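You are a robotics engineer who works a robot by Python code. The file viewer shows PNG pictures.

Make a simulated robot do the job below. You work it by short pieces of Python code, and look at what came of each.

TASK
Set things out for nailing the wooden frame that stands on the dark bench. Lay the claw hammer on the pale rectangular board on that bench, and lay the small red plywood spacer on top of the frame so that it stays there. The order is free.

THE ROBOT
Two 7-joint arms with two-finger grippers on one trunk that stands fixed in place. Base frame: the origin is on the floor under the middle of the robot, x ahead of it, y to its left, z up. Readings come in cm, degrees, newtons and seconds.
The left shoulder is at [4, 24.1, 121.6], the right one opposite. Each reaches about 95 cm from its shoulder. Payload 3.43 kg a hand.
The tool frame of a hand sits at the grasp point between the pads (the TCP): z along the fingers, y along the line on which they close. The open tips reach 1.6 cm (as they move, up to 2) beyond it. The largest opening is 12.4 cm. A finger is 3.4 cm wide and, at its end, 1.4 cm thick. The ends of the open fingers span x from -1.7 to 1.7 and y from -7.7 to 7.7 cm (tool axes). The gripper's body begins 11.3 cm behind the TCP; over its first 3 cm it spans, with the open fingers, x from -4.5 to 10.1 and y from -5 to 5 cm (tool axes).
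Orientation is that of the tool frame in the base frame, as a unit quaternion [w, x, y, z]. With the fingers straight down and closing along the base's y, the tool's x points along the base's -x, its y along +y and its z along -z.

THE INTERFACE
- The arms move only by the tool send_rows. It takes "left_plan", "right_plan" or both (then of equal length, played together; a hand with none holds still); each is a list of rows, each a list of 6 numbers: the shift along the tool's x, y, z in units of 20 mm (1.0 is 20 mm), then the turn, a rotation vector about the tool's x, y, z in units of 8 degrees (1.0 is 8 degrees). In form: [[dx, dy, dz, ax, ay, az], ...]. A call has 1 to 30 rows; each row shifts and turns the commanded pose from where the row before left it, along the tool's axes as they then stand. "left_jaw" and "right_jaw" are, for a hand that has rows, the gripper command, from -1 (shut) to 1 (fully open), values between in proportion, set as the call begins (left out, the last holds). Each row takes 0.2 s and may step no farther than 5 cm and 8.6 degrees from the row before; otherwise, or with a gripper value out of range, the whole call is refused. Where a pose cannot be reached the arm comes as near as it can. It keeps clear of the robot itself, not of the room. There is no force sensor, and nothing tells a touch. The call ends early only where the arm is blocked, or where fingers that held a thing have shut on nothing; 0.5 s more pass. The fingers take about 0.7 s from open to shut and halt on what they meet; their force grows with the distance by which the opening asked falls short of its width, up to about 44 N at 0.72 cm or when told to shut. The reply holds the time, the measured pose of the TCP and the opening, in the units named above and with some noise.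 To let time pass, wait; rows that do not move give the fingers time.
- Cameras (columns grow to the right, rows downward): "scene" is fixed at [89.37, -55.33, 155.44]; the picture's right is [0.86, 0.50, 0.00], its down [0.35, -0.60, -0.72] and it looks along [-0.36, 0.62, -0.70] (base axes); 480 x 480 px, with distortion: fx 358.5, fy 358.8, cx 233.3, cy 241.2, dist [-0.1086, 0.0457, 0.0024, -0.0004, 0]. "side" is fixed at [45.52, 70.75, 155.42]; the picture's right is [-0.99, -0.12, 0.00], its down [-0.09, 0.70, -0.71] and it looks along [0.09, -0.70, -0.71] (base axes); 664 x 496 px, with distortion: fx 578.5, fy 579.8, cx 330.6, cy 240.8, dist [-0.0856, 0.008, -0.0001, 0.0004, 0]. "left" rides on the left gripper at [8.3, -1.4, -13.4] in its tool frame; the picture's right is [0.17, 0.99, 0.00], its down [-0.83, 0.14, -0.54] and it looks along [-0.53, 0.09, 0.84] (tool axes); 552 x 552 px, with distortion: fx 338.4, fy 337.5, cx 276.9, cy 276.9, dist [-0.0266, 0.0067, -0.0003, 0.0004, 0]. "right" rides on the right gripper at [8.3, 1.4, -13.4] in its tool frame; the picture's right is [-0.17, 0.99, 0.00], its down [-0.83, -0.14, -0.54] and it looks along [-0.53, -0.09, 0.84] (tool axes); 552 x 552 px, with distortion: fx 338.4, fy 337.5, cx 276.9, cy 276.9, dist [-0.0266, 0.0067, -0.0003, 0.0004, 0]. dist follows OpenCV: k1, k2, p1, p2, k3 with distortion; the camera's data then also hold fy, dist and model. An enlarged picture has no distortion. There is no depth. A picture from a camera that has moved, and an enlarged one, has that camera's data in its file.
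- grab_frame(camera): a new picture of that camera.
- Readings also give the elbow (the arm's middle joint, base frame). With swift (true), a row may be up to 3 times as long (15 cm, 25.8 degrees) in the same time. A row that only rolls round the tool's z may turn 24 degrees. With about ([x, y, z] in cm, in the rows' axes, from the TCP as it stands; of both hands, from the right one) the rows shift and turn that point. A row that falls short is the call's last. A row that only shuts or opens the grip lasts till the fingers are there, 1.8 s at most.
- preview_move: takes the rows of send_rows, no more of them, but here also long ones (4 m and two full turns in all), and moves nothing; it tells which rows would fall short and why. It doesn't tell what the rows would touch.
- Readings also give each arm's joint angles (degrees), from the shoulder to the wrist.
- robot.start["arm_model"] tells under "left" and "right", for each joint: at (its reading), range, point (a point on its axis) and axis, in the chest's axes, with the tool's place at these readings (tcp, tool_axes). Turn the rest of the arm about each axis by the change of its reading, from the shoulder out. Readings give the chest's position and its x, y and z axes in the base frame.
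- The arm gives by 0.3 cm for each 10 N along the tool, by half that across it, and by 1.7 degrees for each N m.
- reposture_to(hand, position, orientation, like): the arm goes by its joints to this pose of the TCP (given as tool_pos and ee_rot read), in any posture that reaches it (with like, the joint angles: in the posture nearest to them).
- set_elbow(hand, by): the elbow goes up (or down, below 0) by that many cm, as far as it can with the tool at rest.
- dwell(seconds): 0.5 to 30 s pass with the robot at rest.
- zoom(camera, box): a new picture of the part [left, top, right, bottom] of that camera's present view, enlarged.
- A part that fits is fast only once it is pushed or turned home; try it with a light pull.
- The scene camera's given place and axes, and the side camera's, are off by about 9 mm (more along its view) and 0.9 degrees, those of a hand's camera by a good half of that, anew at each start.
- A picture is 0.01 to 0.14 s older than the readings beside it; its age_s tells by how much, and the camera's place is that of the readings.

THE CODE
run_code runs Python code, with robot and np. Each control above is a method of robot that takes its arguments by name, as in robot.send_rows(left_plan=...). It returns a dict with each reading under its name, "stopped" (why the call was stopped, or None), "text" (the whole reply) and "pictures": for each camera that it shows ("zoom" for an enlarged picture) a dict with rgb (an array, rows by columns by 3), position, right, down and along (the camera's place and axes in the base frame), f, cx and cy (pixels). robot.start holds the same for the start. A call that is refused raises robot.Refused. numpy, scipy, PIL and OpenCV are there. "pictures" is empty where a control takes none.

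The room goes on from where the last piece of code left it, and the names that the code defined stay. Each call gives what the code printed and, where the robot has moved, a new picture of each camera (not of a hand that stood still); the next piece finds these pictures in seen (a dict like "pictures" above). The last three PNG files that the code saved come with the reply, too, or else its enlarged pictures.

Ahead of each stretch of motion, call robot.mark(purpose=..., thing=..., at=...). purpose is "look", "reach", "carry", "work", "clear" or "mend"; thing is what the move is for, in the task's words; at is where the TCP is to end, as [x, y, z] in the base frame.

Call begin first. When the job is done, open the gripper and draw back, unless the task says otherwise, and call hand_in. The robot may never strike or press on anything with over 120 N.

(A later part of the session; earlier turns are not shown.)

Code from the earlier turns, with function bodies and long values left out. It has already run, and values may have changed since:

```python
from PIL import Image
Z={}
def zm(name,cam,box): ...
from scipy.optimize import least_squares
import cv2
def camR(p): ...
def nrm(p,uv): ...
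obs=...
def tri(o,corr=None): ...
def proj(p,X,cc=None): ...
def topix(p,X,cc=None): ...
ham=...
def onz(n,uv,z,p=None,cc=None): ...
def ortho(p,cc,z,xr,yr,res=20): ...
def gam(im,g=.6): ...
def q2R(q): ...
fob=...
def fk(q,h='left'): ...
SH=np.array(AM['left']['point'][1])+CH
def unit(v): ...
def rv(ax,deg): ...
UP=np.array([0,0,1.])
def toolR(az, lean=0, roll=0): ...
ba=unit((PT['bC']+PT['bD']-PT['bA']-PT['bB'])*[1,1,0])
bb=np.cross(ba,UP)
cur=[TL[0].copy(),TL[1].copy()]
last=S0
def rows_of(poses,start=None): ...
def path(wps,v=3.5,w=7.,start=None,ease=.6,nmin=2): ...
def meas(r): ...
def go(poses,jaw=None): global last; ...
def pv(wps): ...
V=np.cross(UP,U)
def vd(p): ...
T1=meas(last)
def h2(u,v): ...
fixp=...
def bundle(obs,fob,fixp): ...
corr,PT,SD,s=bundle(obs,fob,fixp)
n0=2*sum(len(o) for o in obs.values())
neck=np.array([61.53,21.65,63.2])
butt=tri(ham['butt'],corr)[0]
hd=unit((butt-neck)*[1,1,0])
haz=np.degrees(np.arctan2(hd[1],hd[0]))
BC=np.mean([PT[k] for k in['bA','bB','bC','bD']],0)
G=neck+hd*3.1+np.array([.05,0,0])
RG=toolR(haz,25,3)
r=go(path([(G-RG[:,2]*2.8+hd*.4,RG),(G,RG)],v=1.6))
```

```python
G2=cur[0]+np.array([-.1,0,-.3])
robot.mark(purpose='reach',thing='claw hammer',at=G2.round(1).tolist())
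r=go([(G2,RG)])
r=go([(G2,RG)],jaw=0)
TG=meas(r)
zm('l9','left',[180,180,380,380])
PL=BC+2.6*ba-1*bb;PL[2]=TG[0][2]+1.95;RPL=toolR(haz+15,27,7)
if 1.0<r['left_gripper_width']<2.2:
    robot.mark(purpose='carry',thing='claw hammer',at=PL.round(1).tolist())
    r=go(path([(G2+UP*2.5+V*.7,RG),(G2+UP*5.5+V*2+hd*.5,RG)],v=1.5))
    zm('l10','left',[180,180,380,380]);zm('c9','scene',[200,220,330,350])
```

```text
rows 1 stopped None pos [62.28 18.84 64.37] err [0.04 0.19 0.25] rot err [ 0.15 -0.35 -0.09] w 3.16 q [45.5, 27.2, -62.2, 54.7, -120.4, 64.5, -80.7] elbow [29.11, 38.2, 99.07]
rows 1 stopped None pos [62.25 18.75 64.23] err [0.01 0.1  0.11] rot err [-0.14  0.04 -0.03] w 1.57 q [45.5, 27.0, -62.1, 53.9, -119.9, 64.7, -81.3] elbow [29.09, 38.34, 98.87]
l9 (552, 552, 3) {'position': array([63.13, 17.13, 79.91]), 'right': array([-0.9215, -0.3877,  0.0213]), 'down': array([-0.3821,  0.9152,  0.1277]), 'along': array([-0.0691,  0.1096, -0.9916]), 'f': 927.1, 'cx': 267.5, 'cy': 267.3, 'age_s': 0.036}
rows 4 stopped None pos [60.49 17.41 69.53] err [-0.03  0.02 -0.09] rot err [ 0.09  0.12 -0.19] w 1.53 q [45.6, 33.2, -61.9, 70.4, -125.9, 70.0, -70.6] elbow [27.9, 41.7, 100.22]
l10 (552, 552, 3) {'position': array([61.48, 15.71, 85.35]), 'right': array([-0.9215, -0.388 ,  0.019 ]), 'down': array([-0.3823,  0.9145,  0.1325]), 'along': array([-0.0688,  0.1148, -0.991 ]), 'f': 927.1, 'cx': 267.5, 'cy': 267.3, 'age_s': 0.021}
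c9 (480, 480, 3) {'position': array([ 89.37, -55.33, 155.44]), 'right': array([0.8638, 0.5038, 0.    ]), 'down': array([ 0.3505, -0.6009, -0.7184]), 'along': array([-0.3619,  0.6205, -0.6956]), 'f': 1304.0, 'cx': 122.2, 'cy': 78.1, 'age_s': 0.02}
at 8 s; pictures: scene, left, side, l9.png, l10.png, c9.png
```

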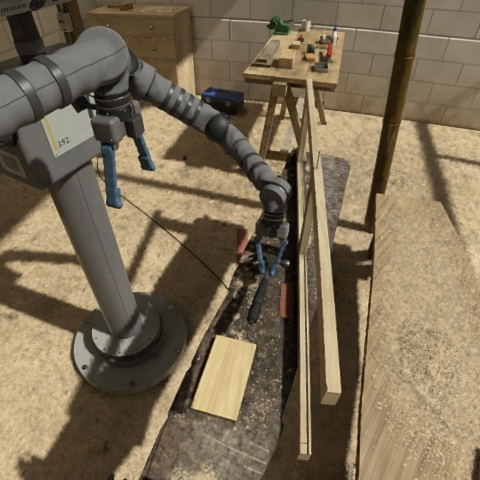

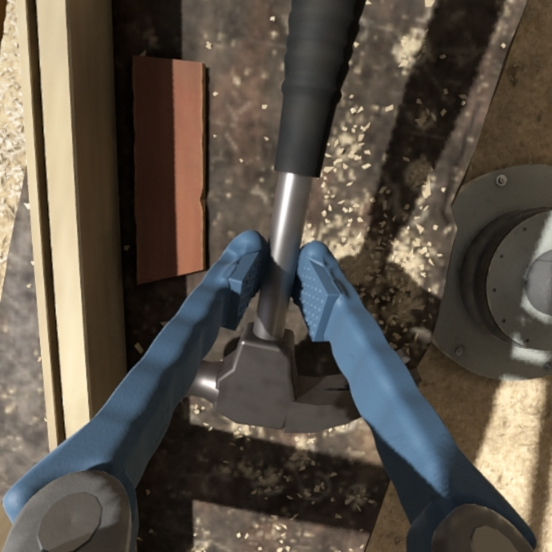

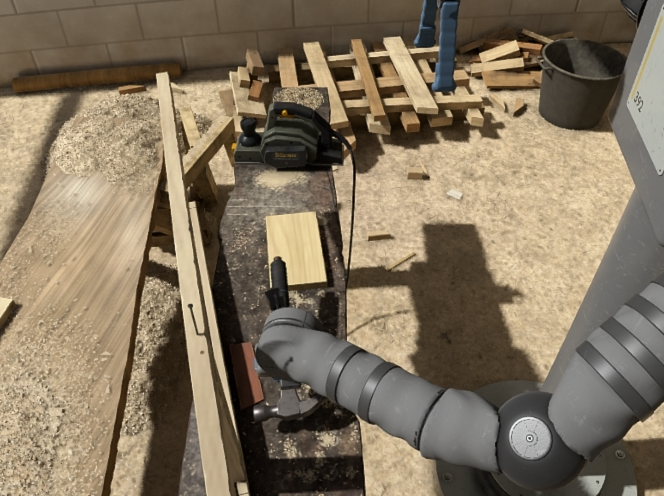

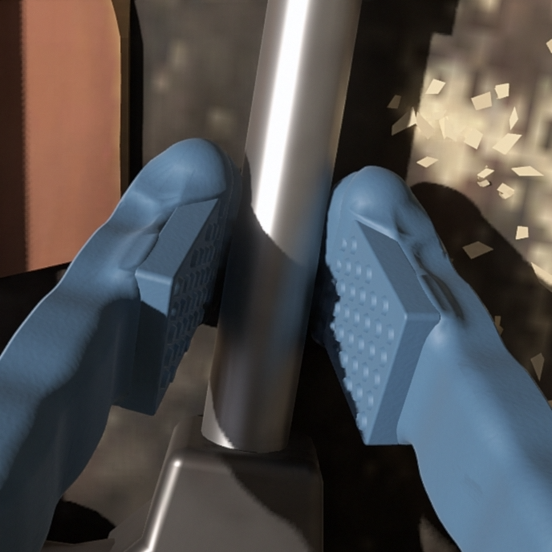

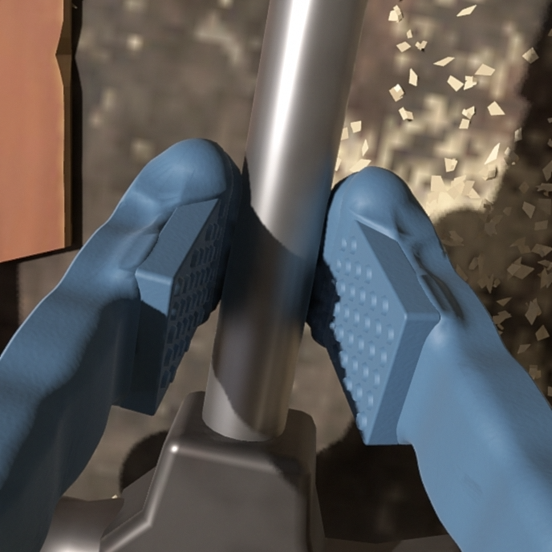

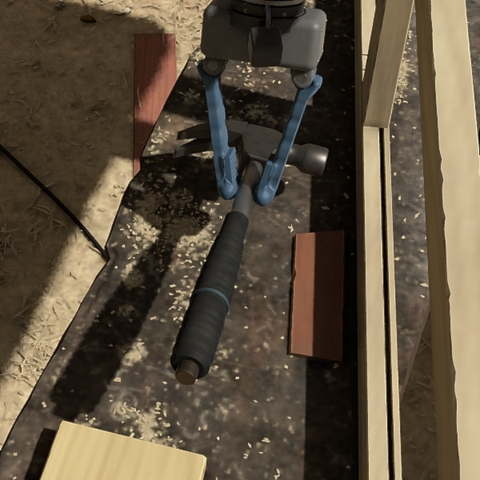

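```python
T3=meas(last)
zm('s9','side',[230,235,330,310]);zm('s10','side',[235,370,335,445])
Image.fromarray(gam(Z['s10']['rgb'],.7)).save('s10.png')
zm('l11','left',[180,180,380,380])
```

```text
s9 (498, 664, 3) {'position': array([ 45.52,  70.75, 155.42]), 'right': array([-0.9926, -0.1216,  0.    ]), 'down': array([-0.0859,  0.7015, -0.7075]), 'along': array([ 0.086 , -0.7022, -0.7068]), 'f': 3825.8, 'cx': 667.9, 'cy': 38.8, 'age_s': 0.044}
s10 (498, 664, 3) {'position': array([ 45.52,  70.75, 155.42]), 'right': array([-0.9926, -0.1216,  0.    ]), 'down': array([-0.0859,  0.7015, -0.7075]), 'along': array([ 0.086 , -0.7022, -0.7068]), 'f': 3739.9, 'cx': 631.0, 'cy': -837.2, 'age_s': 0.044}
l11 (552, 552, 3) {'position': array([61.48, 15.71, 85.35]), 'right': array([-0.9215, -0.388 ,  0.019 ]), 'down': array([-0.3823,  0.9145,  0.1325]), 'along': array([-0.0688,  0.1148, -0.991 ]), 'f': 927.1, 'cx': 267.5, 'cy': 267.3, 'age_s': 0.021}
at 8 s; pictures: s9.png, s10.png, l11.png
```

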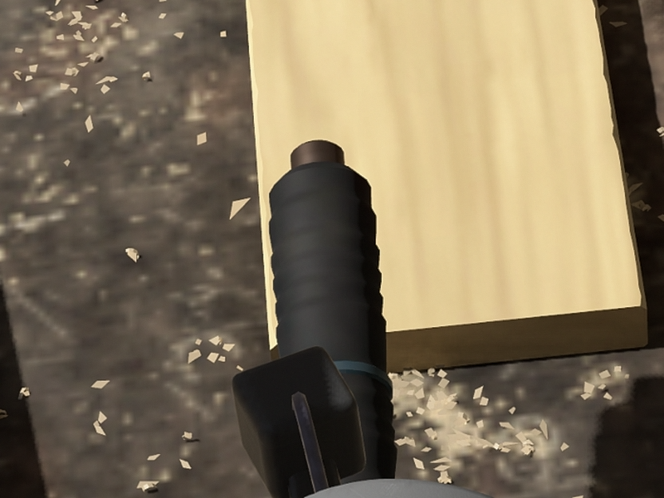

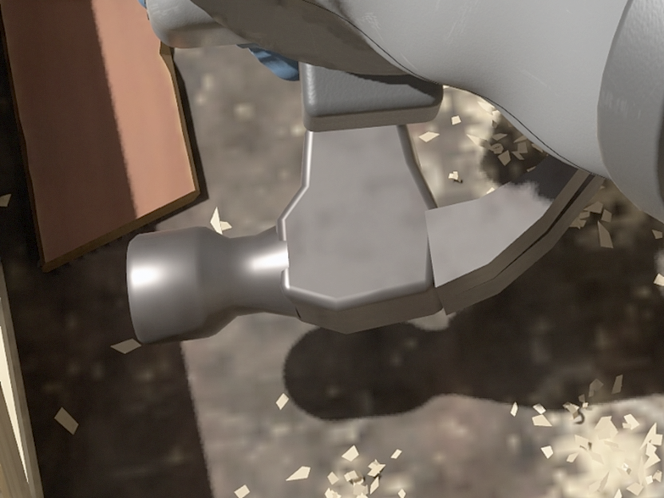

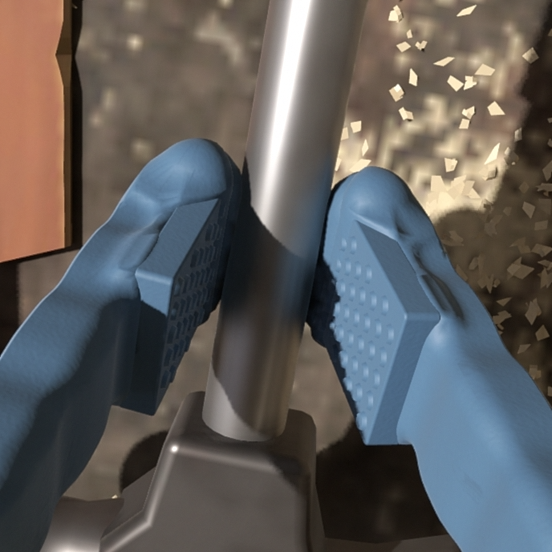

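```python
b1=tri([('s9',(317,156)),('c9',(185,378))],corr);print(b1)
f1=tri([('s10',(132,290)),('c9',(326,160))],corr);print(f1)
d=T3[0]-TG[0];print(butt+d,tri(ham['face'],corr)[0]+d)
print(np.degrees(np.arcsin((b1[0][2]-f1[0][2])/30.3)))
```

```text
(array([66.15388855, -5.4231252 , 72.68737482]), [0.01, 0.01])
(array([64.95440786, 25.13150831, 66.88658932]), [0.02, 0.02])
[66.36009558 -5.66562077 68.49167201] [64.79056971 25.24000442 68.45696966]
11.03712860663427
at 8 s; pictures: none, as the robot has not moved
```

```python
PL=BC+2.3*ba-1*bb;PL[2]=TG[0][2]+1.95;RPL=toolR(haz+15,28,7)
print(PL,np.linalg.norm(PL-24.5*RPL[:,2]-SH))
mid=(cur[0]+PL)/2;mid[2]=70.6
ps=path([(mid,toolR(haz+7,25,5)),(PL+UP*3.6,RPL)],v=2.3)
t=pv(ps+[(PL,RPL)])
if t.get('every row is in reach') is not None or 'every row is in reach' in t['text']:
    robot.mark(purpose='carry',thing='claw hammer',at=PL.round(1).tolist())
    r=go(ps);T4=meas(r)
    zm('s11','side',[215,130,375,330]);zm('c10','scene',[150,310,300,470])
```

```text
[ 63.77498035 -15.70422974  66.18      ] 69.40607866496657
every row is in reach
rows 15 stopped None pos [ 63.86 -15.67  69.89] err [0.09 0.03 0.11] rot err [-0.03  0.21  0.07] w 1.53 q [54.5, -8.4, -75.7, 41.0, -143.1, 54.8, -26.7] elbow [33.62, 16.07, 101.45]
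s11 (498, 664, 3) {'position': array([ 45.52,  70.75, 155.42]), 'right': array([-0.9926, -0.1216,  0.    ]), 'down': array([-0.0859,  0.7015, -0.7075]), 'along': array([ 0.086 , -0.7022, -0.7068]), 'f': 1434.7, 'cx': 421.0, 'cy': 276.0, 'age_s': 0.016}
c10 (480, 480, 3) {'position': array([ 89.37, -55.33, 155.44]), 'right': array([0.8638, 0.5038, 0.    ]), 'down': array([ 0.3505, -0.6009, -0.7184]), 'along': array([-0.3619,  0.6205, -0.6956]), 'f': 1020.6, 'cx': 264.4, 'cy': -196.4, 'age_s': 0.025}
at 12 s; pictures: scene, left, side, s11.png, c10.png
```

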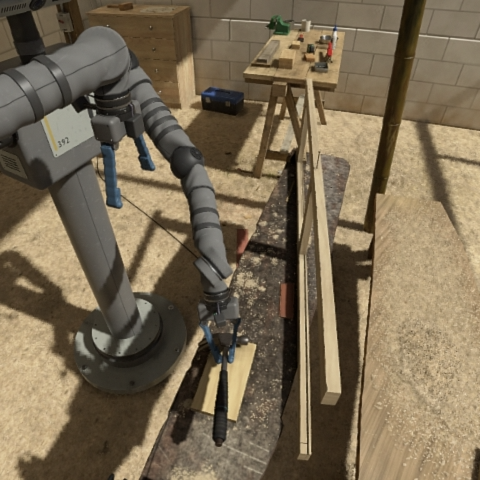

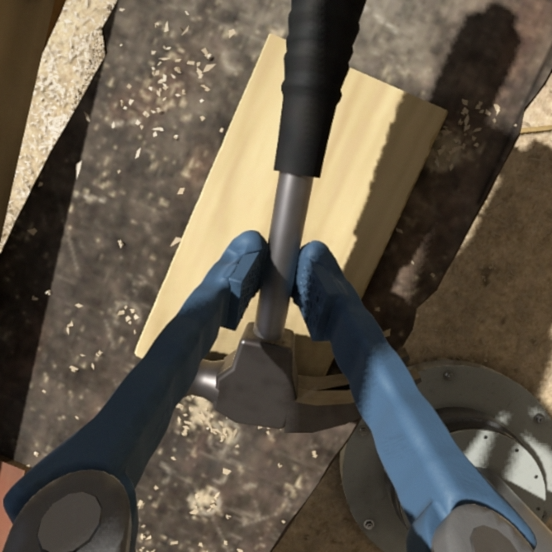

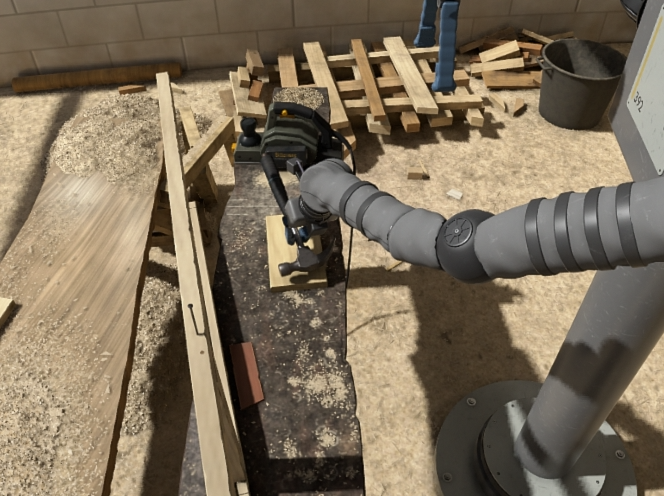

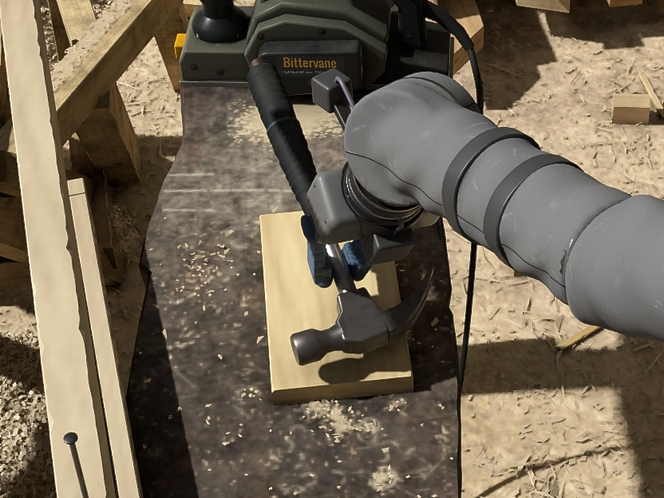

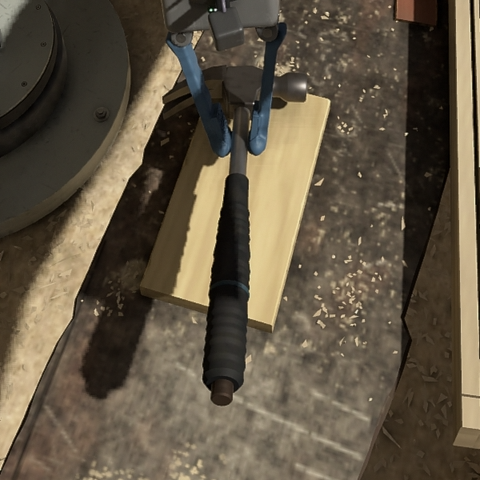

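```python
PL2=PL.copy();PL2[2]=66.45
robot.mark(purpose='carry',thing='claw hammer',at=PL2.round(1).tolist())
r=go(path([(PL2,RPL)],v=.6));T5=meas(r)
zm('s12','side',[215,170,375,300]);zm('c11','scene',[160,320,310,470])
```

```text
rows 6 stopped None pos [ 63.87 -15.7   66.46] err [0.1  0.   0.01] rot err [-0.04 -0.1  -0.09] w 1.56 q [52.8, -13.5, -73.9, 29.0, -139.3, 48.0, -32.4] elbow [32.25, 12.63, 101.23]
s12 (498, 664, 3) {'position': array([ 45.52,  70.75, 155.42]), 'right': array([-0.9926, -0.1216,  0.    ]), 'down': array([-0.0859,  0.7015, -0.7075]), 'along': array([ 0.086 , -0.7022, -0.7068]), 'f': 2210.1, 'cx': 468.8, 'cy': 271.1, 'age_s': 0.035}
c11 (480, 480, 3) {'position': array([ 89.37, -55.33, 155.44]), 'right': array([0.8638, 0.5038, 0.    ]), 'down': array([ 0.3505, -0.6009, -0.7184]), 'along': array([-0.3619,  0.6205, -0.6956]), 'f': 1085.6, 'cx': 234.3, 'cy': -239.5, 'age_s': 0.045}
at 13 s; pictures: scene, left, side, s12.png, c11.png
```

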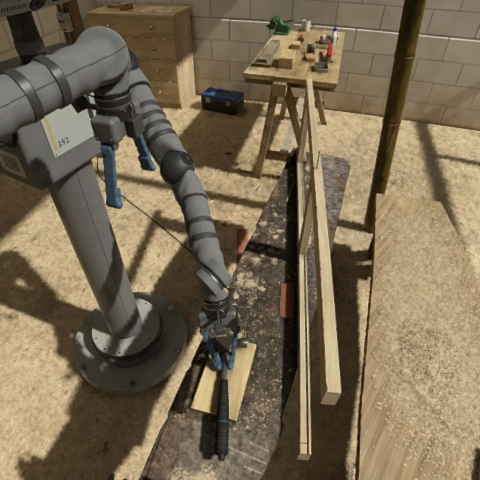

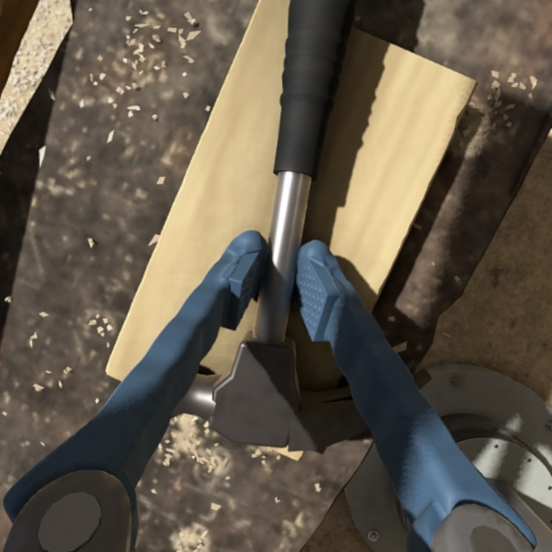

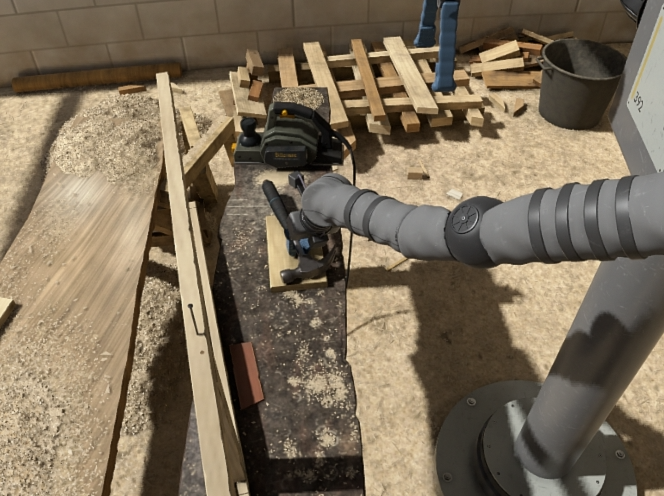

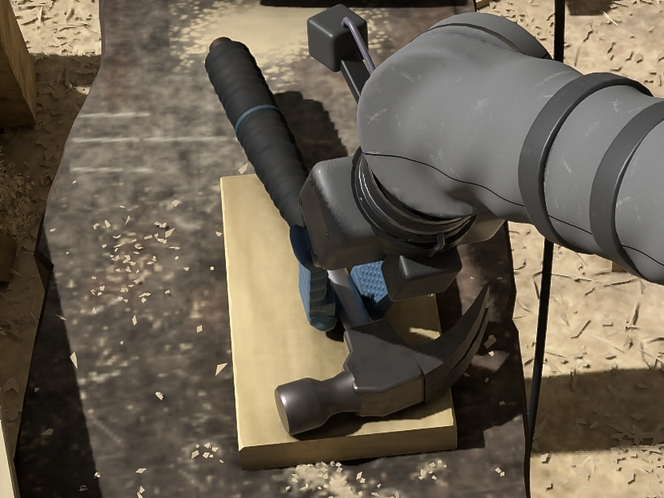

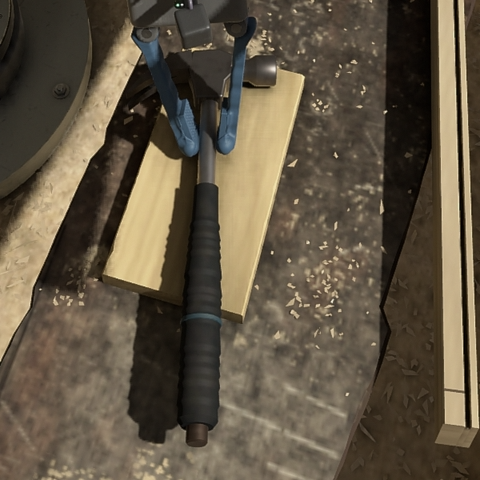

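```python
print(tri([('s12',(221,47)),('c11',(197,438))],corr),tri([('s12',(281,412)),('c11',(277,73))],corr))
OUT=PL2+UP*5.5+ba*1.2-bb*.8
robot.mark(purpose='clear',thing='claw hammer',at=OUT.round(1).tolist())
r=go([(cur[0].copy(),cur[1].copy())],jaw=3.6)
r=go(path([(OUT,RPL)],v=2))
zm('s13','side',[215,170,375,300]);zm('c12','scene',[160,320,310,470])
```

```text
(array([ 75.43734109, -36.52836439,  66.01460121]), [0.0, 0.0]) (array([66.32050098, -7.25555826, 64.86972461]), [0.04, 0.04])
rows 1 stopped None pos [ 63.87 -15.82  66.52] err [ 0.1  -0.12  0.07] rot err [-0.01 -0.11 -0.19] w 3.61 q [52.9, -13.5, -73.9, 29.0, -139.2, 48.1, -32.5] elbow [32.5, 12.44, 101.05]
rows 3 stopped None pos [ 62.97 -14.85  71.83] err [ 0.27 -0.11 -0.12] rot err [ 0.07 -0.13 -0.01] w 3.61 q [55.6, -3.5, -78.1, 51.4, -145.6, 58.8, -21.6] elbow [34.57, 19.01, 101.52]
s13 (498, 664, 3) {'position': array([ 45.52,  70.75, 155.42]), 'right': array([-0.9926, -0.1216,  0.    ]), 'down': array([-0.0859,  0.7015, -0.7075]), 'along': array([ 0.086 , -0.7022, -0.7068]), 'f': 2210.1, 'cx': 468.8, 'cy': 271.1, 'age_s': 0.038}
c12 (480, 480, 3) {'position': array([ 89.37, -55.33, 155.44]), 'right': array([0.8638, 0.5038, 0.    ]), 'down': array([ 0.3505, -0.6009, -0.7184]), 'along': array([-0.3619,  0.6205, -0.6956]), 'f': 1085.6, 'cx': 234.3, 'cy': -239.5, 'age_s': 0.047}
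at 15 s; pictures: scene, left, side, s13.png, c12.png
```

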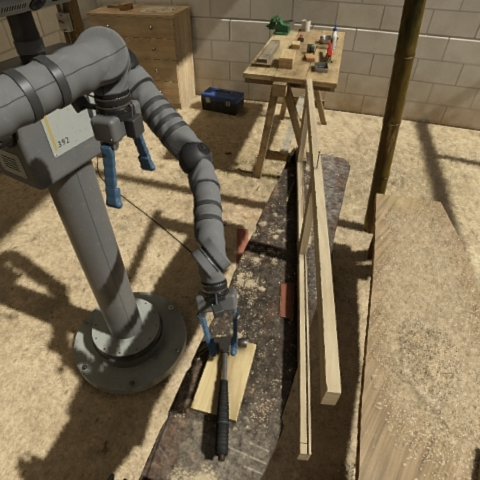

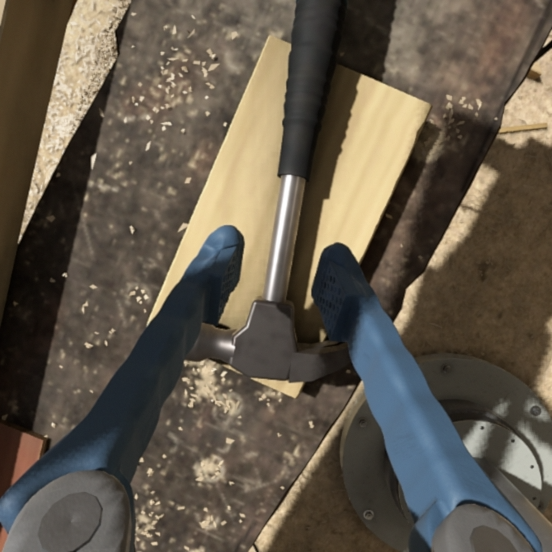

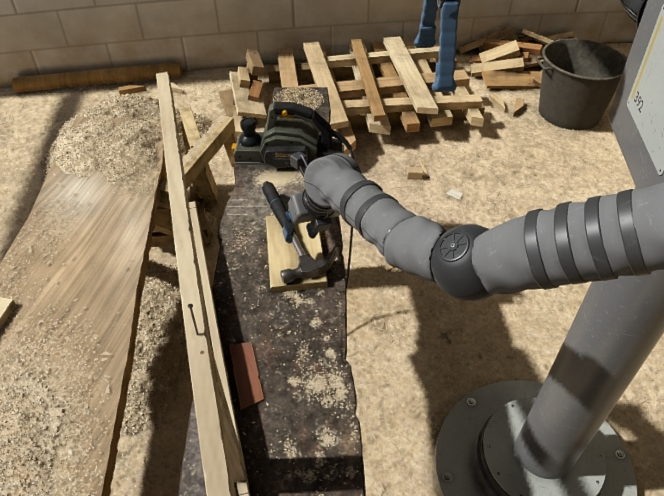

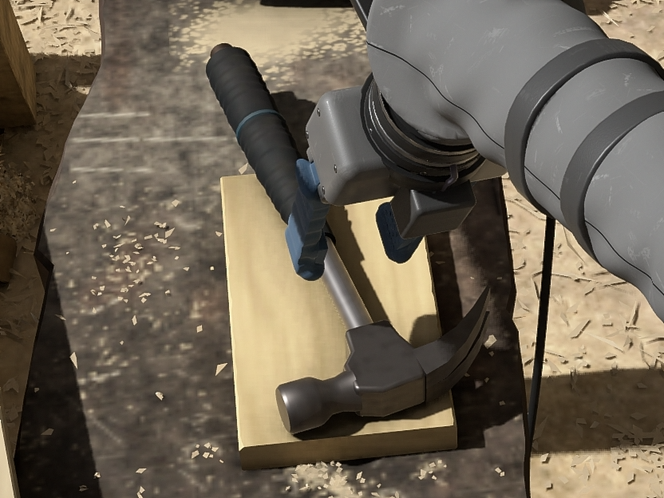

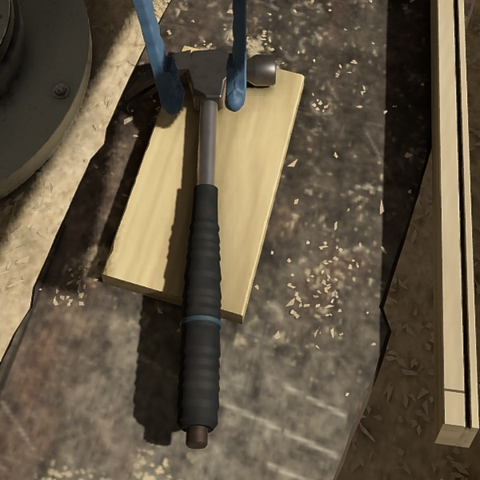

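```python
SC=np.mean([PT[k] for k in['sA','sB','sC','sD']],0)
su=unit((PT['sC']+PT['sD']-PT['sA']-PT['sB'])*[1,1,0]);sv=np.cross(UP,su);saz=np.degrees(np.arctan2(-su[1],-su[0]))
print(SC,saz)
TIP=np.array([0,.79,1.0])
def tippose(c,roll,h=0,lean=0):
    R=toolR(saz,lean,roll);return (np.array(c)+UP*(.72+h)-R@TIP,R)
C0=SC+sv*.3
ps=path([tippose(C0+sv*3.5-su*7,16,6,6),tippose(C0,20,1.5)],v=3.3)
print([round(vd(p),1) for p,R in ps],[round(p[2],1) for p,R in ps])
t=pv(ps+[tippose(C0,20,-.4),tippose(C0+sv*4,11,-.4),tippose(C0+sv*8,2,-.4)])
if 'every row is in reach' in t['text']:
    robot.mark(purpose='reach',thing='small red plywood spacer',at=tippose(C0,20)[0].round(1).tolist())
    r=go(ps,jaw=0);T6=meas(r)
    zm('c13','scene',[245,255,325,335]);zm('l12','left',[120,90,440,410]);zm('s14','side',[205,325,315,425])
    Image.fromarray(gam(Z['c13']['rgb'],.7)).resize((960,960),Image.BICUBIC).save('c13.png')
    Image.fromarray(gam(Z['l12']['rgb'],.7)).resize((1104,1104),Image.BICUBIC).save('l12.png')
```

```text
[69.27637836 14.53108113 62.15545582] -67.92473258210686
[19.2, 17.0, 14.5, 12.2, 10.1, 8.2, 6.5, 5.0, 3.9, 3.2] [np.float64(71.9), np.float64(71.9), np.float64(71.7), np.float64(71.4), np.float64(71.0), np.float64(70.5), np.float64(70.0), np.float64(68.5), np.float64(66.8), np.float64(65.6)]
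every row is in reach
rows 10 stopped None pos [69.39 14.7  65.5 ] err [ 0.02  0.13 -0.09] rot err [-0.22  0.12  0.16] w 0.0 q [61.0, 8.9, -92.1, 41.2, -143.2, 65.0, -38.9] elbow [35.98, 26.84, 103.63]
c13 (480, 480, 3) {'position': array([ 89.37, -55.33, 155.44]), 'right': array([0.8638, 0.5038, 0.    ]), 'down': array([ 0.3505, -0.6009, -0.7184]), 'along': array([-0.3619,  0.6205, -0.6956]), 'f': 2117.9, 'cx': -69.1, 'cy': -81.1, 'age_s': 0.051}
l12 (552, 552, 3) {'position': array([69.59,  5.77, 78.77]), 'right': array([-0.7962, -0.5046, -0.3339]), 'down': array([-0.6049,  0.6518,  0.4576]), 'along': array([-0.0133,  0.5662, -0.8242]), 'f': 575.7, 'cx': 270.8, 'cy': 322.6, 'age_s': 0.019}
s14 (498, 664, 3) {'position': array([ 45.52,  70.75, 155.42]), 'right': array([-0.9926, -0.1216,  0.    ]), 'down': array([-0.0859,  0.7015, -0.7075]), 'along': array([ 0.086 , -0.7022, -0.7068]), 'f': 2823.1, 'cx': 680.8, 'cy': -411.1, 'age_s': 0.042}
at 18 s; pictures: scene, left, side, s14.png, c13.png, l12.png
```

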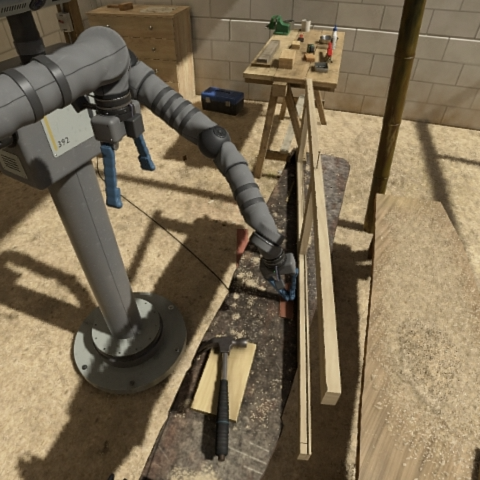

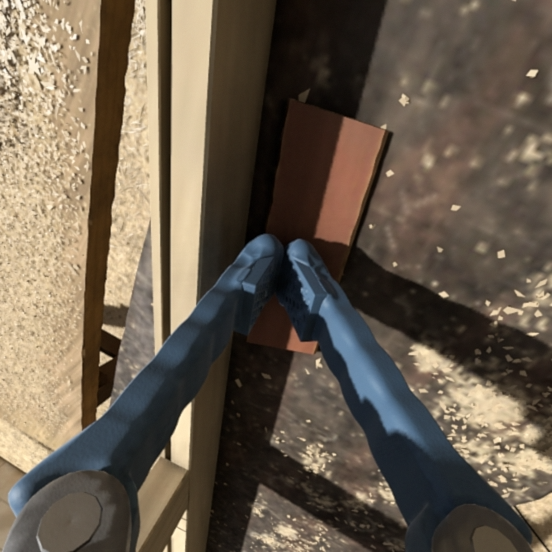

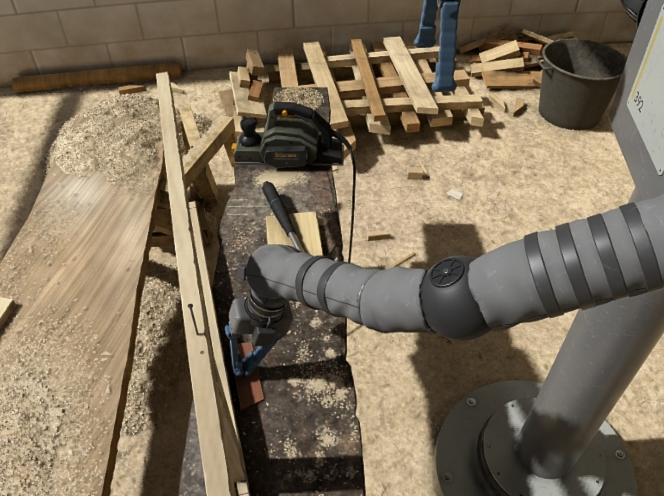

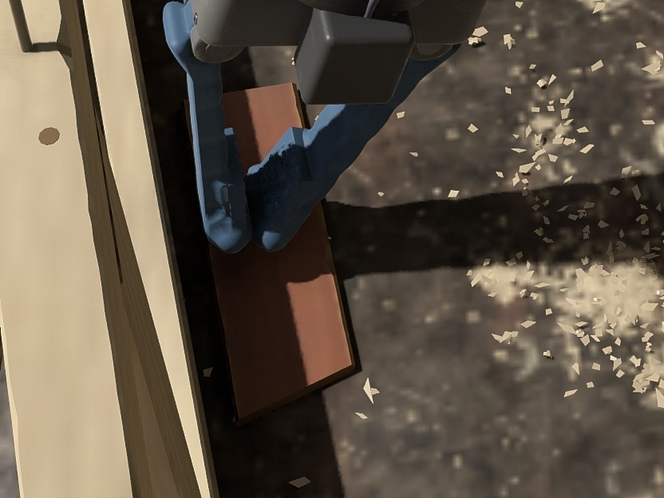

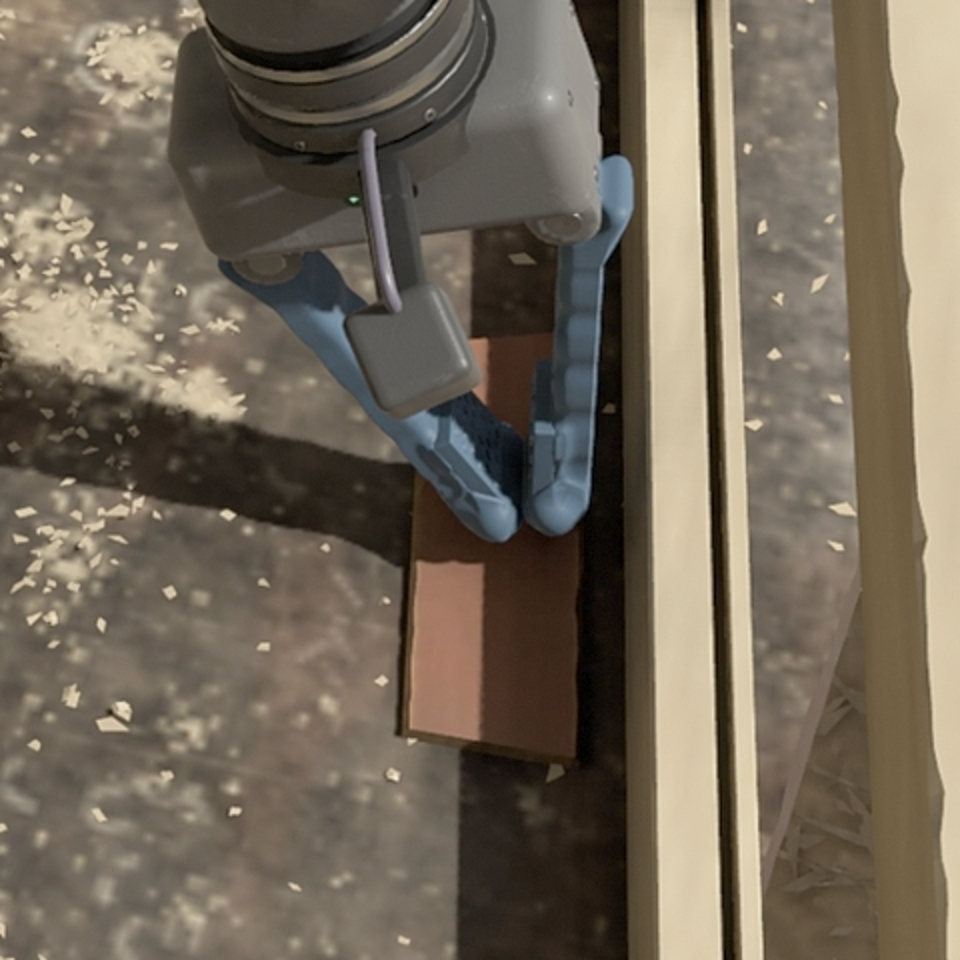

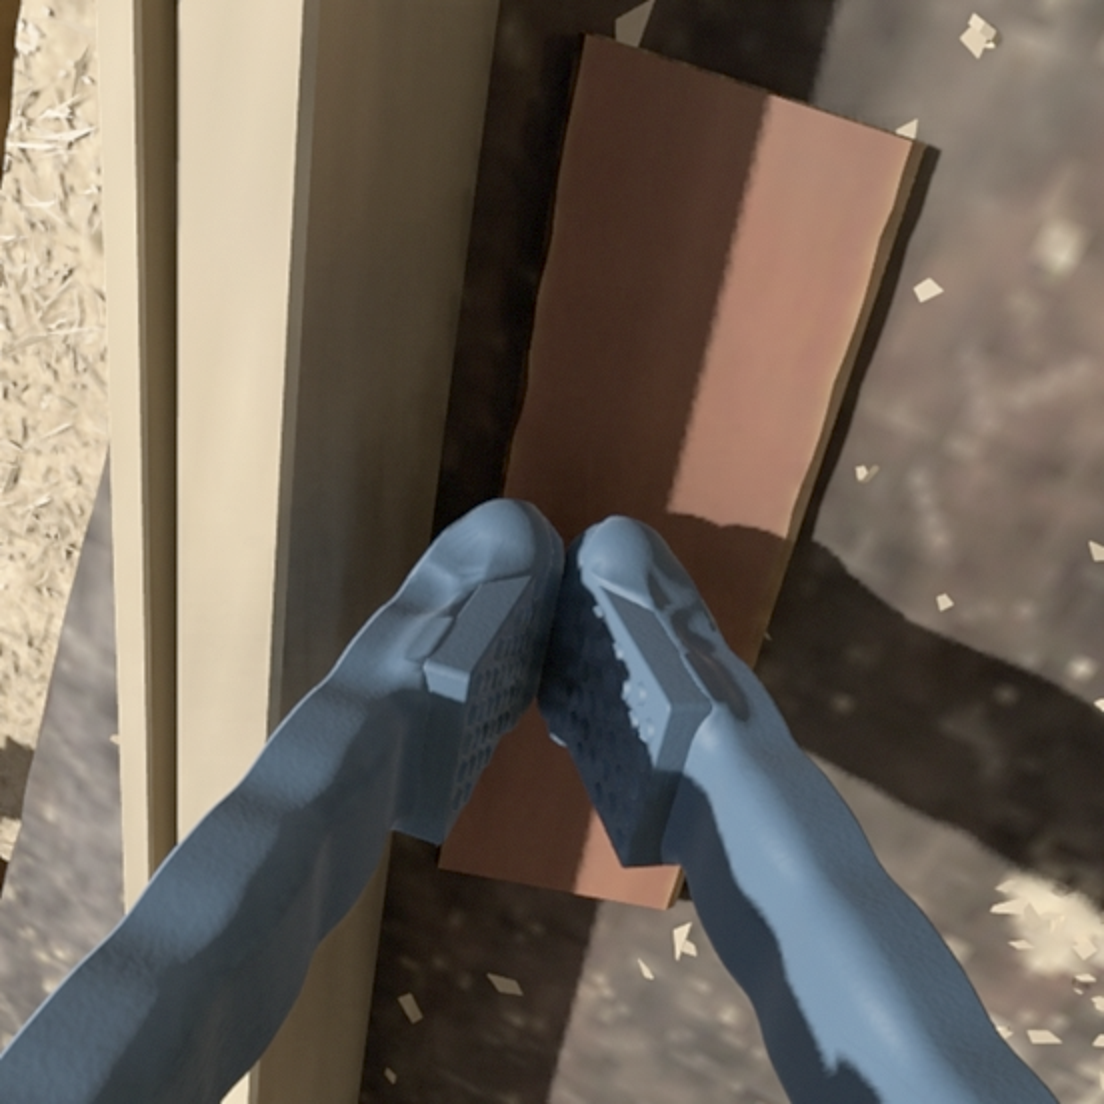

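```python
for k,uv in dict(sA=(584,33),sB=(913,140),sC=(667,908),sD=(439,868),ch1=(928,290),ch3=(978,35)).items(): obs[k].append(('l12',h2(*uv)))
obs['ch1'].append(('c13',h2(381,680)));obs['ch3'].append(('c13',h2(393,774)))
obs['ch4']=[('l12',h2(505,984)),('c13',h2(521,259)),('s14',(299,482))]
corr,PT,SD,s=bundle(obs,fob,fixp)
for c in corr: print(c,corr[c][:3].round(2),np.degrees(corr[c][3:]).round(2))
for k in PT: print(k,PT[k].round(2),SD[k].round(2),tri(obs[k],corr)[1])
for o in ([('c13',h2(495,520)),('l12',h2(621,556))],[('c13',h2(556,513)),('l12',h2(503,541))]):
    X,e=tri(o,corr);print(T6[1].T@(X-T6[0]),e)
for sx in(1,-1):
  for sy in (1,-1):
    X=T6[0]+T6[1]@np.array([1.08*sx,.79*sy,1.0]);print(sx,sy,[ (topix(Z[n],X,corr[n[0]])*m).round(0) for n,m in (('c13',2),('l12',2),('s14',1))])
```

```text
finger [ 1.09  7.01  1.04  1.23  5.57 -2.02] rms 0.62 max 2.3 203
s [ 0.06 -0.13 -0.52] [-0.01 -0.41  0.48]
c [ 0.27 -0.69  0.15] [0.15 0.22 0.47]
l [-0.14 -0.24  0.52] [ 0.61  0.24 -0.63]
r [ 0.04 -0.69 -0.9 ] [ 0.13 -0.41  0.56]
bA [ 73.85 -26.99  63.6 ] [0.1  0.1  0.15] [0.08, 0.06, 0.13]
bB [ 62.36 -29.88  63.61] [0.1  0.11 0.16] [0.03, 0.05, 0.03]
bC [56.88 -8.45 63.76] [0.09 0.1  0.16] [0.16, 0.05, 0.14]
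bD [68.4  -5.54 63.61] [0.09 0.09 0.14] [0.03, 0.11, 0.09, 0.01]
sA [74.02  8.84 62.16] [0.06 0.05 0.09] [0.05, 0.07, 0.07, 0.03, 0.13]
sB [69.87  7.48 62.05] [0.05 0.05 0.09] [0.04, 0.06, 0.08, 0.02, 0.05]
sC [64.87 19.6  62.17] [0.05 0.05 0.08] [0.02, 0.03, 0.07, 0.07, 0.04, 0.06, 0.05]
sD [68.57 22.24 62.24] [0.05 0.05 0.09] [0.06, 0.07, 0.07, 0.0, 0.08, 0.04, 0.1]
nh [ 66.39  33.06 105.65] [0.09 0.07 0.09] [0.03, 0.03, 0.04]
nb [ 66.44  33.13 100.31] [0.09 0.08 0.11] [0.03, 0.1, 0.11]
spot [ 65.25  35.48 100.33] [0.09 0.07 0.1 ] [0.08, 0.09, 0.02]
tN [ 90.26 -27.18 100.41] [0.1  0.09 0.1 ] [0.07, 0.06, 0.06]
tF [ 92.43 -26.3  100.4 ] [0.1  0.09 0.1 ] [0.02, 0.01, 0.01]
tNb [ 90.26 -27.2   95.59] [0.11 0.09 0.11] [0.02, 0.02]
lN [ 90.67 -27.06  66.7 ] [0.1  0.09 0.16] [0.01, 0.01]
lF [ 92.93 -26.18  66.7 ] [0.11 0.09 0.16] [0.03, 0.03]
ch1 [68.52  8.78 61.79] [0.05 0.05 0.09] [0.02, 0.02, 0.02, 0.01]
ch2 [70.26 20.27 61.77] [0.05 0.06 0.11] [0.05, 0.04, 0.06, 0.03]
ch3 [70.03  6.23 61.73] [0.05 0.05 0.1 ] [0.04, 0.02, 0.06, 0.03]
ch4 [65.93 24.17 61.84] [0.06 0.07 0.1 ] [0.07, 0.08, 0.04]
[1.1563264  0.80603411 1.30799333] [0.06, 0.06]
[ 1.12657703 -0.85092807  1.2972479 ] [0.07, 0.07]
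1 1 [array([494., 510.]), array([624., 570.]), array([263., 182.])]
1 -1 [array([553., 503.]), array([510., 552.]), array([222., 183.])]
-1 1 [array([496., 446.]), array([592., 697.]), array([272., 230.])]
-1 -1 [array([554., 439.]), array([486., 681.]), array([231., 231.])]
at 18 s; pictures: none, as the robot has not moved
```

```python
TIP=np.array([0,.8,1.27])
SC=np.mean([PT[k] for k in['sA','sB','sC','sD']],0);C0=SC+sv*.3
robot.mark(purpose='reach',thing='small red plywood spacer',at=tippose(C0,20)[0].round(1).tolist())
r=go(path([tippose(C0,20,-.3)],v=.5));T7=meas(r)
print('tip bottom',(T7[0]+T7[1]@TIP)[2]-.72)
zm('c14','scene',[245,255,325,335]);zm('l13','left',[120,90,440,410]);zm('s15','side',[205,325,315,425])
```

```text
rows 4 stopped None pos [69.42 14.63 64.1 ] err [0.07 0.08 0.06] rot err [-0.13  0.06  0.17] w 0.0 q [59.7, 7.0, -91.7, 37.2, -142.7, 62.7, -39.6] elbow [35.86, 25.52, 102.89]
tip bottom 61.91355135982918
c14 (480, 480, 3) {'position': array([ 89.37, -55.33, 155.44]), 'right': array([0.8638, 0.5038, 0.    ]), 'down': array([ 0.3505, -0.6009, -0.7184]), 'along': array([-0.3619,  0.6205, -0.6956]), 'f': 2117.9, 'cx': -69.1, 'cy': -81.1, 'age_s': 0.036}
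l13 (552, 552, 3) {'position': array([69.37,  5.66, 77.28]), 'right': array([-0.7954, -0.5046, -0.3358]), 'down': array([-0.606 ,  0.6507,  0.4577]), 'along': array([-0.0125,  0.5674, -0.8234]), 'f': 575.7, 'cx': 270.8, 'cy': 322.6, 'age_s': 0.037}
s15 (498, 664, 3) {'position': array([ 45.52,  70.75, 155.42]), 'right': array([-0.9926, -0.1216,  0.    ]), 'down': array([-0.0859,  0.7015, -0.7075]), 'along': array([ 0.086 , -0.7022, -0.7068]), 'f': 2823.1, 'cx': 680.8, 'cy': -411.1, 'age_s': 0.027}
at 19 s; pictures: scene, left, side, c14.png, l13.png, s15.png
```

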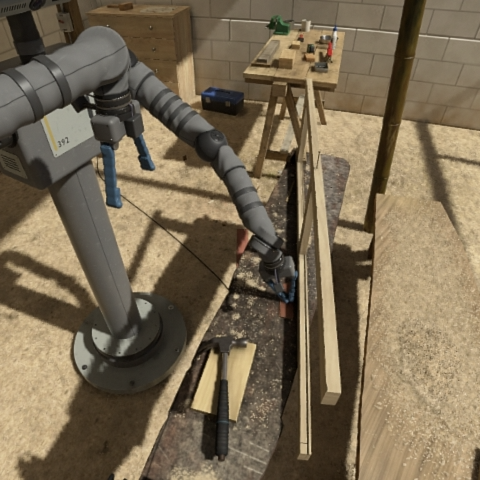

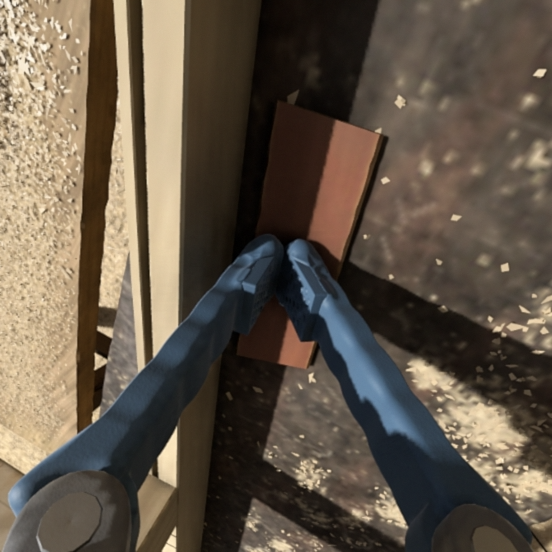

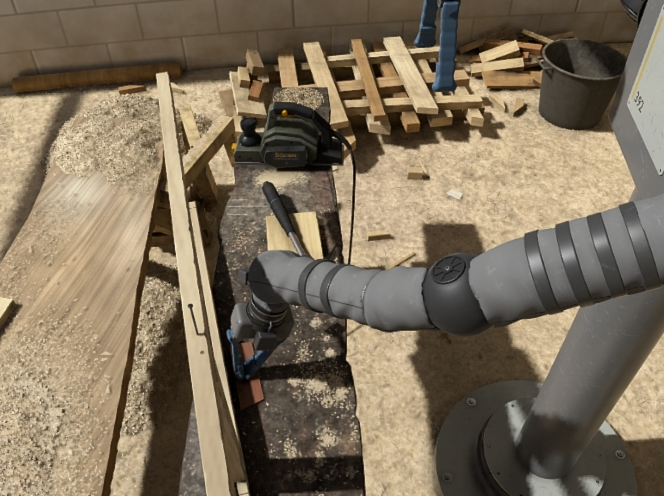

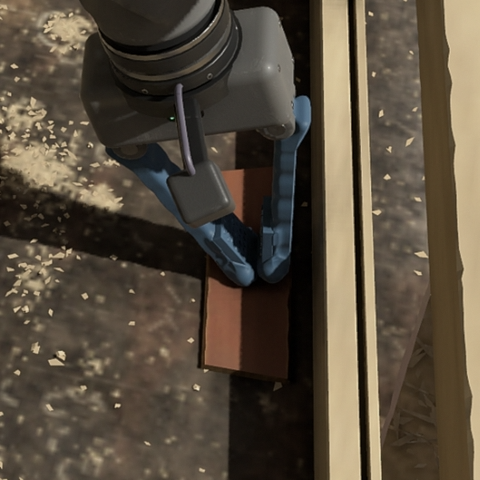

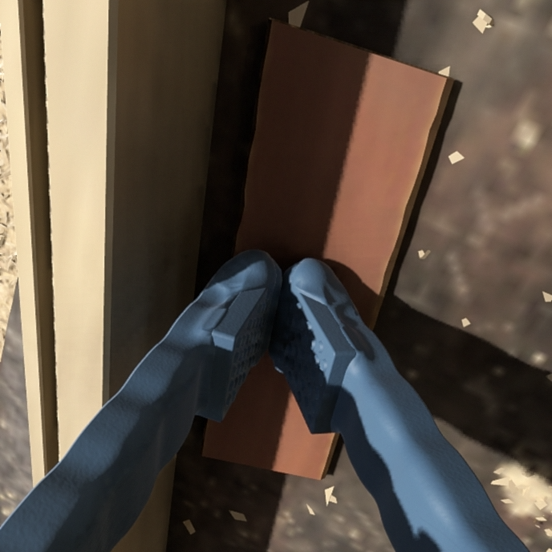

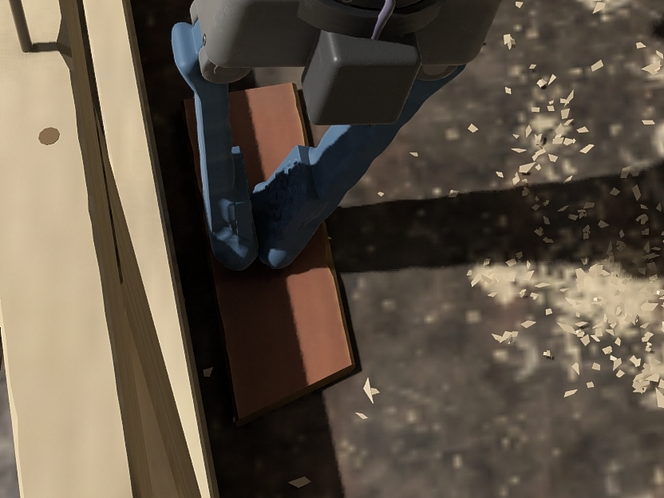

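```python
def track(a,b,pts):
    ga=cv2.cvtColor(Z[a]['rgb'],cv2.COLOR_RGB2GRAY);gb=cv2.cvtColor(Z[b]['rgb'],cv2.COLOR_RGB2GRAY)
    p0=np.array(pts,'f').reshape(-1,1,2)
    p1,st,_=cv2.calcOpticalFlowPyrLK(ga,gb,p0,None,winSize=(21,21),maxLevel=3)
    return p1.reshape(-1,2)
def camoff(n,pairs):
    f=lambda d: np.concatenate([topix(Z[n],X-d,corr['l'])-np.array(uv) for X,uv in pairs])
    s=least_squares(f,np.zeros(3));return s.x.round(3),np.abs(s.fun).max().round(1)
ks=['sA','sB','sC','sD','ch1','ch3','ch4']
u12=[dict(obs[k])['l12'] for k in ks]
X12=[onz('l12',uv,PT[k][2]) for k,uv in zip(ks,u12)]
u13=[(272,19),(446,78),(321,479),(203,455),(456,157),(482,21),(238,516)]
print(camoff('l13',list(zip(X12,u13))))
for i in range(4):
    g=robot.grab_frame(camera='left');print(g['pictures']['left']['position'],g.get('left_tool_pos'))
zm('l14','left',[235,215,345,325]);zm('c15','scene',[270,280,305,315]);zm('s16','side',[222,355,272,393])
for n in('l14','c15','s16'): Image.fromarray(gam(Z[n]['rgb'],.55)).save(n+'.png')
```

```text
(array([ 0.152, -0.029,  0.166]), np.float64(1.3))
[69.37  5.66 77.28] None
[69.37  5.66 77.28] None
[69.37  5.66 77.28] None
[69.37  5.66 77.28] None
l14 (552, 552, 3) {'position': array([69.37,  5.66, 77.28]), 'right': array([-0.7954, -0.5046, -0.3358]), 'down': array([-0.606 ,  0.6507,  0.4577]), 'along': array([-0.0125,  0.5674, -0.8234]), 'f': 1690.3, 'cx': 210.4, 'cy': 310.4, 'age_s': 0.037}
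c15 (480, 480, 3) {'position': array([ 89.37, -55.33, 155.44]), 'right': array([0.8638, 0.5038, 0.    ]), 'down': array([ 0.3505, -0.6009, -0.7184]), 'along': array([-0.3619,  0.6205, -0.6956]), 'f': 4848.5, 'cx': -498.0, 'cy': -525.0, 'age_s': 0.036}
s16 (498, 664, 3) {'position': array([ 45.52,  70.75, 155.42]), 'right': array([-0.9926, -0.1216,  0.    ]), 'down': array([-0.0859,  0.7015, -0.7075]), 'along': array([ 0.086 , -0.7022, -0.7068]), 'f': 7413.1, 'cx': 1411.6, 'cy': -1466.4, 'age_s': 0.027}
at 19 s; pictures: l14.png, c15.png, s16.png
```

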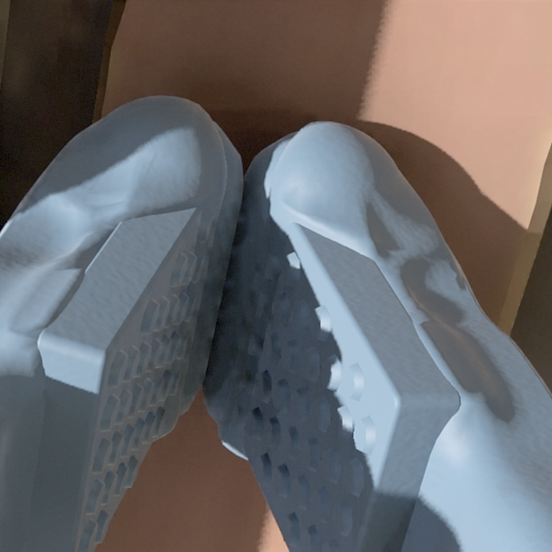

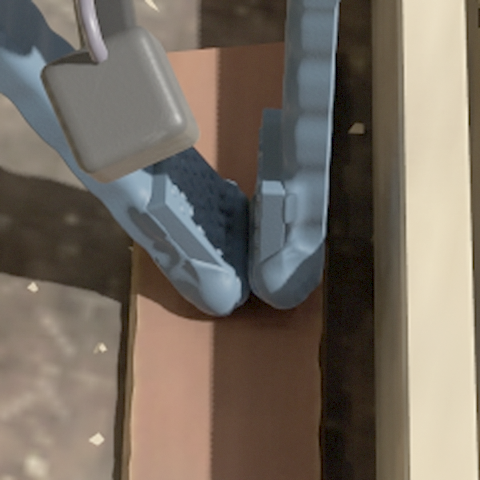

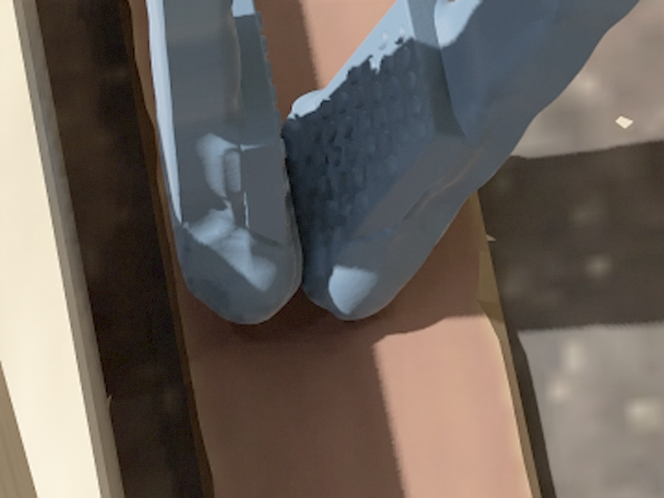

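```python
wps=[tippose(C0+sv*d,ro,-.38) for d,ro in [(1,18.5),(2.5,15),(4,11.5),(6,7),(8,2)]]
robot.mark(purpose='work',thing='small red plywood spacer',at=wps[-1][0].round(1).tolist())
r=go(path(wps,v=.9));T8=meas(r)
print('tip bottom',(T8[0]+T8[1]@TIP)[2]-.72)
zm('c16','scene',[220,250,310,340]);zm('l15','left',[120,90,440,410]);zm('s17','side',[220,310,350,420])
```

```text
rows 9 stopped None pos [62.39 11.62 64.03] err [ 0.05 -0.09  0.24] rot err [-0.13 -0.09  0.1 ] w 0.0 q [60.0, 8.8, -89.9, 41.4, -130.3, 75.5, -51.9] elbow [35.97, 26.61, 103.28]
tip bottom 62.01240841071338
c16 (480, 480, 3) {'position': array([ 89.37, -55.33, 155.44]), 'right': array([0.8638, 0.5038, 0.    ]), 'down': array([ 0.3505, -0.6009, -0.7184]), 'along': array([-0.3619,  0.6205, -0.6956]), 'f': 1891.3, 'cx': 70.4, 'cy': -46.3, 'age_s': 0.04}
l15 (552, 552, 3) {'position': array([66.23,  4.3 , 77.34]), 'right': array([-0.8511, -0.5239, -0.0348]), 'down': array([-0.4595,  0.7111,  0.5322]), 'along': array([-0.2541,  0.4689, -0.8459]), 'f': 575.7, 'cx': 270.8, 'cy': 322.6, 'age_s': 0.04}
s17 (498, 664, 3) {'position': array([ 45.52,  70.75, 155.42]), 'right': array([-0.9926, -0.1216,  0.    ]), 'down': array([-0.0859,  0.7015, -0.7075]), 'along': array([ 0.086 , -0.7022, -0.7068]), 'f': 2578.2, 'cx': 537.7, 'cy': -308.3, 'age_s': 0.03}
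at 21 s; pictures: scene, left, side, c16.png, l15.png, s17.png
```

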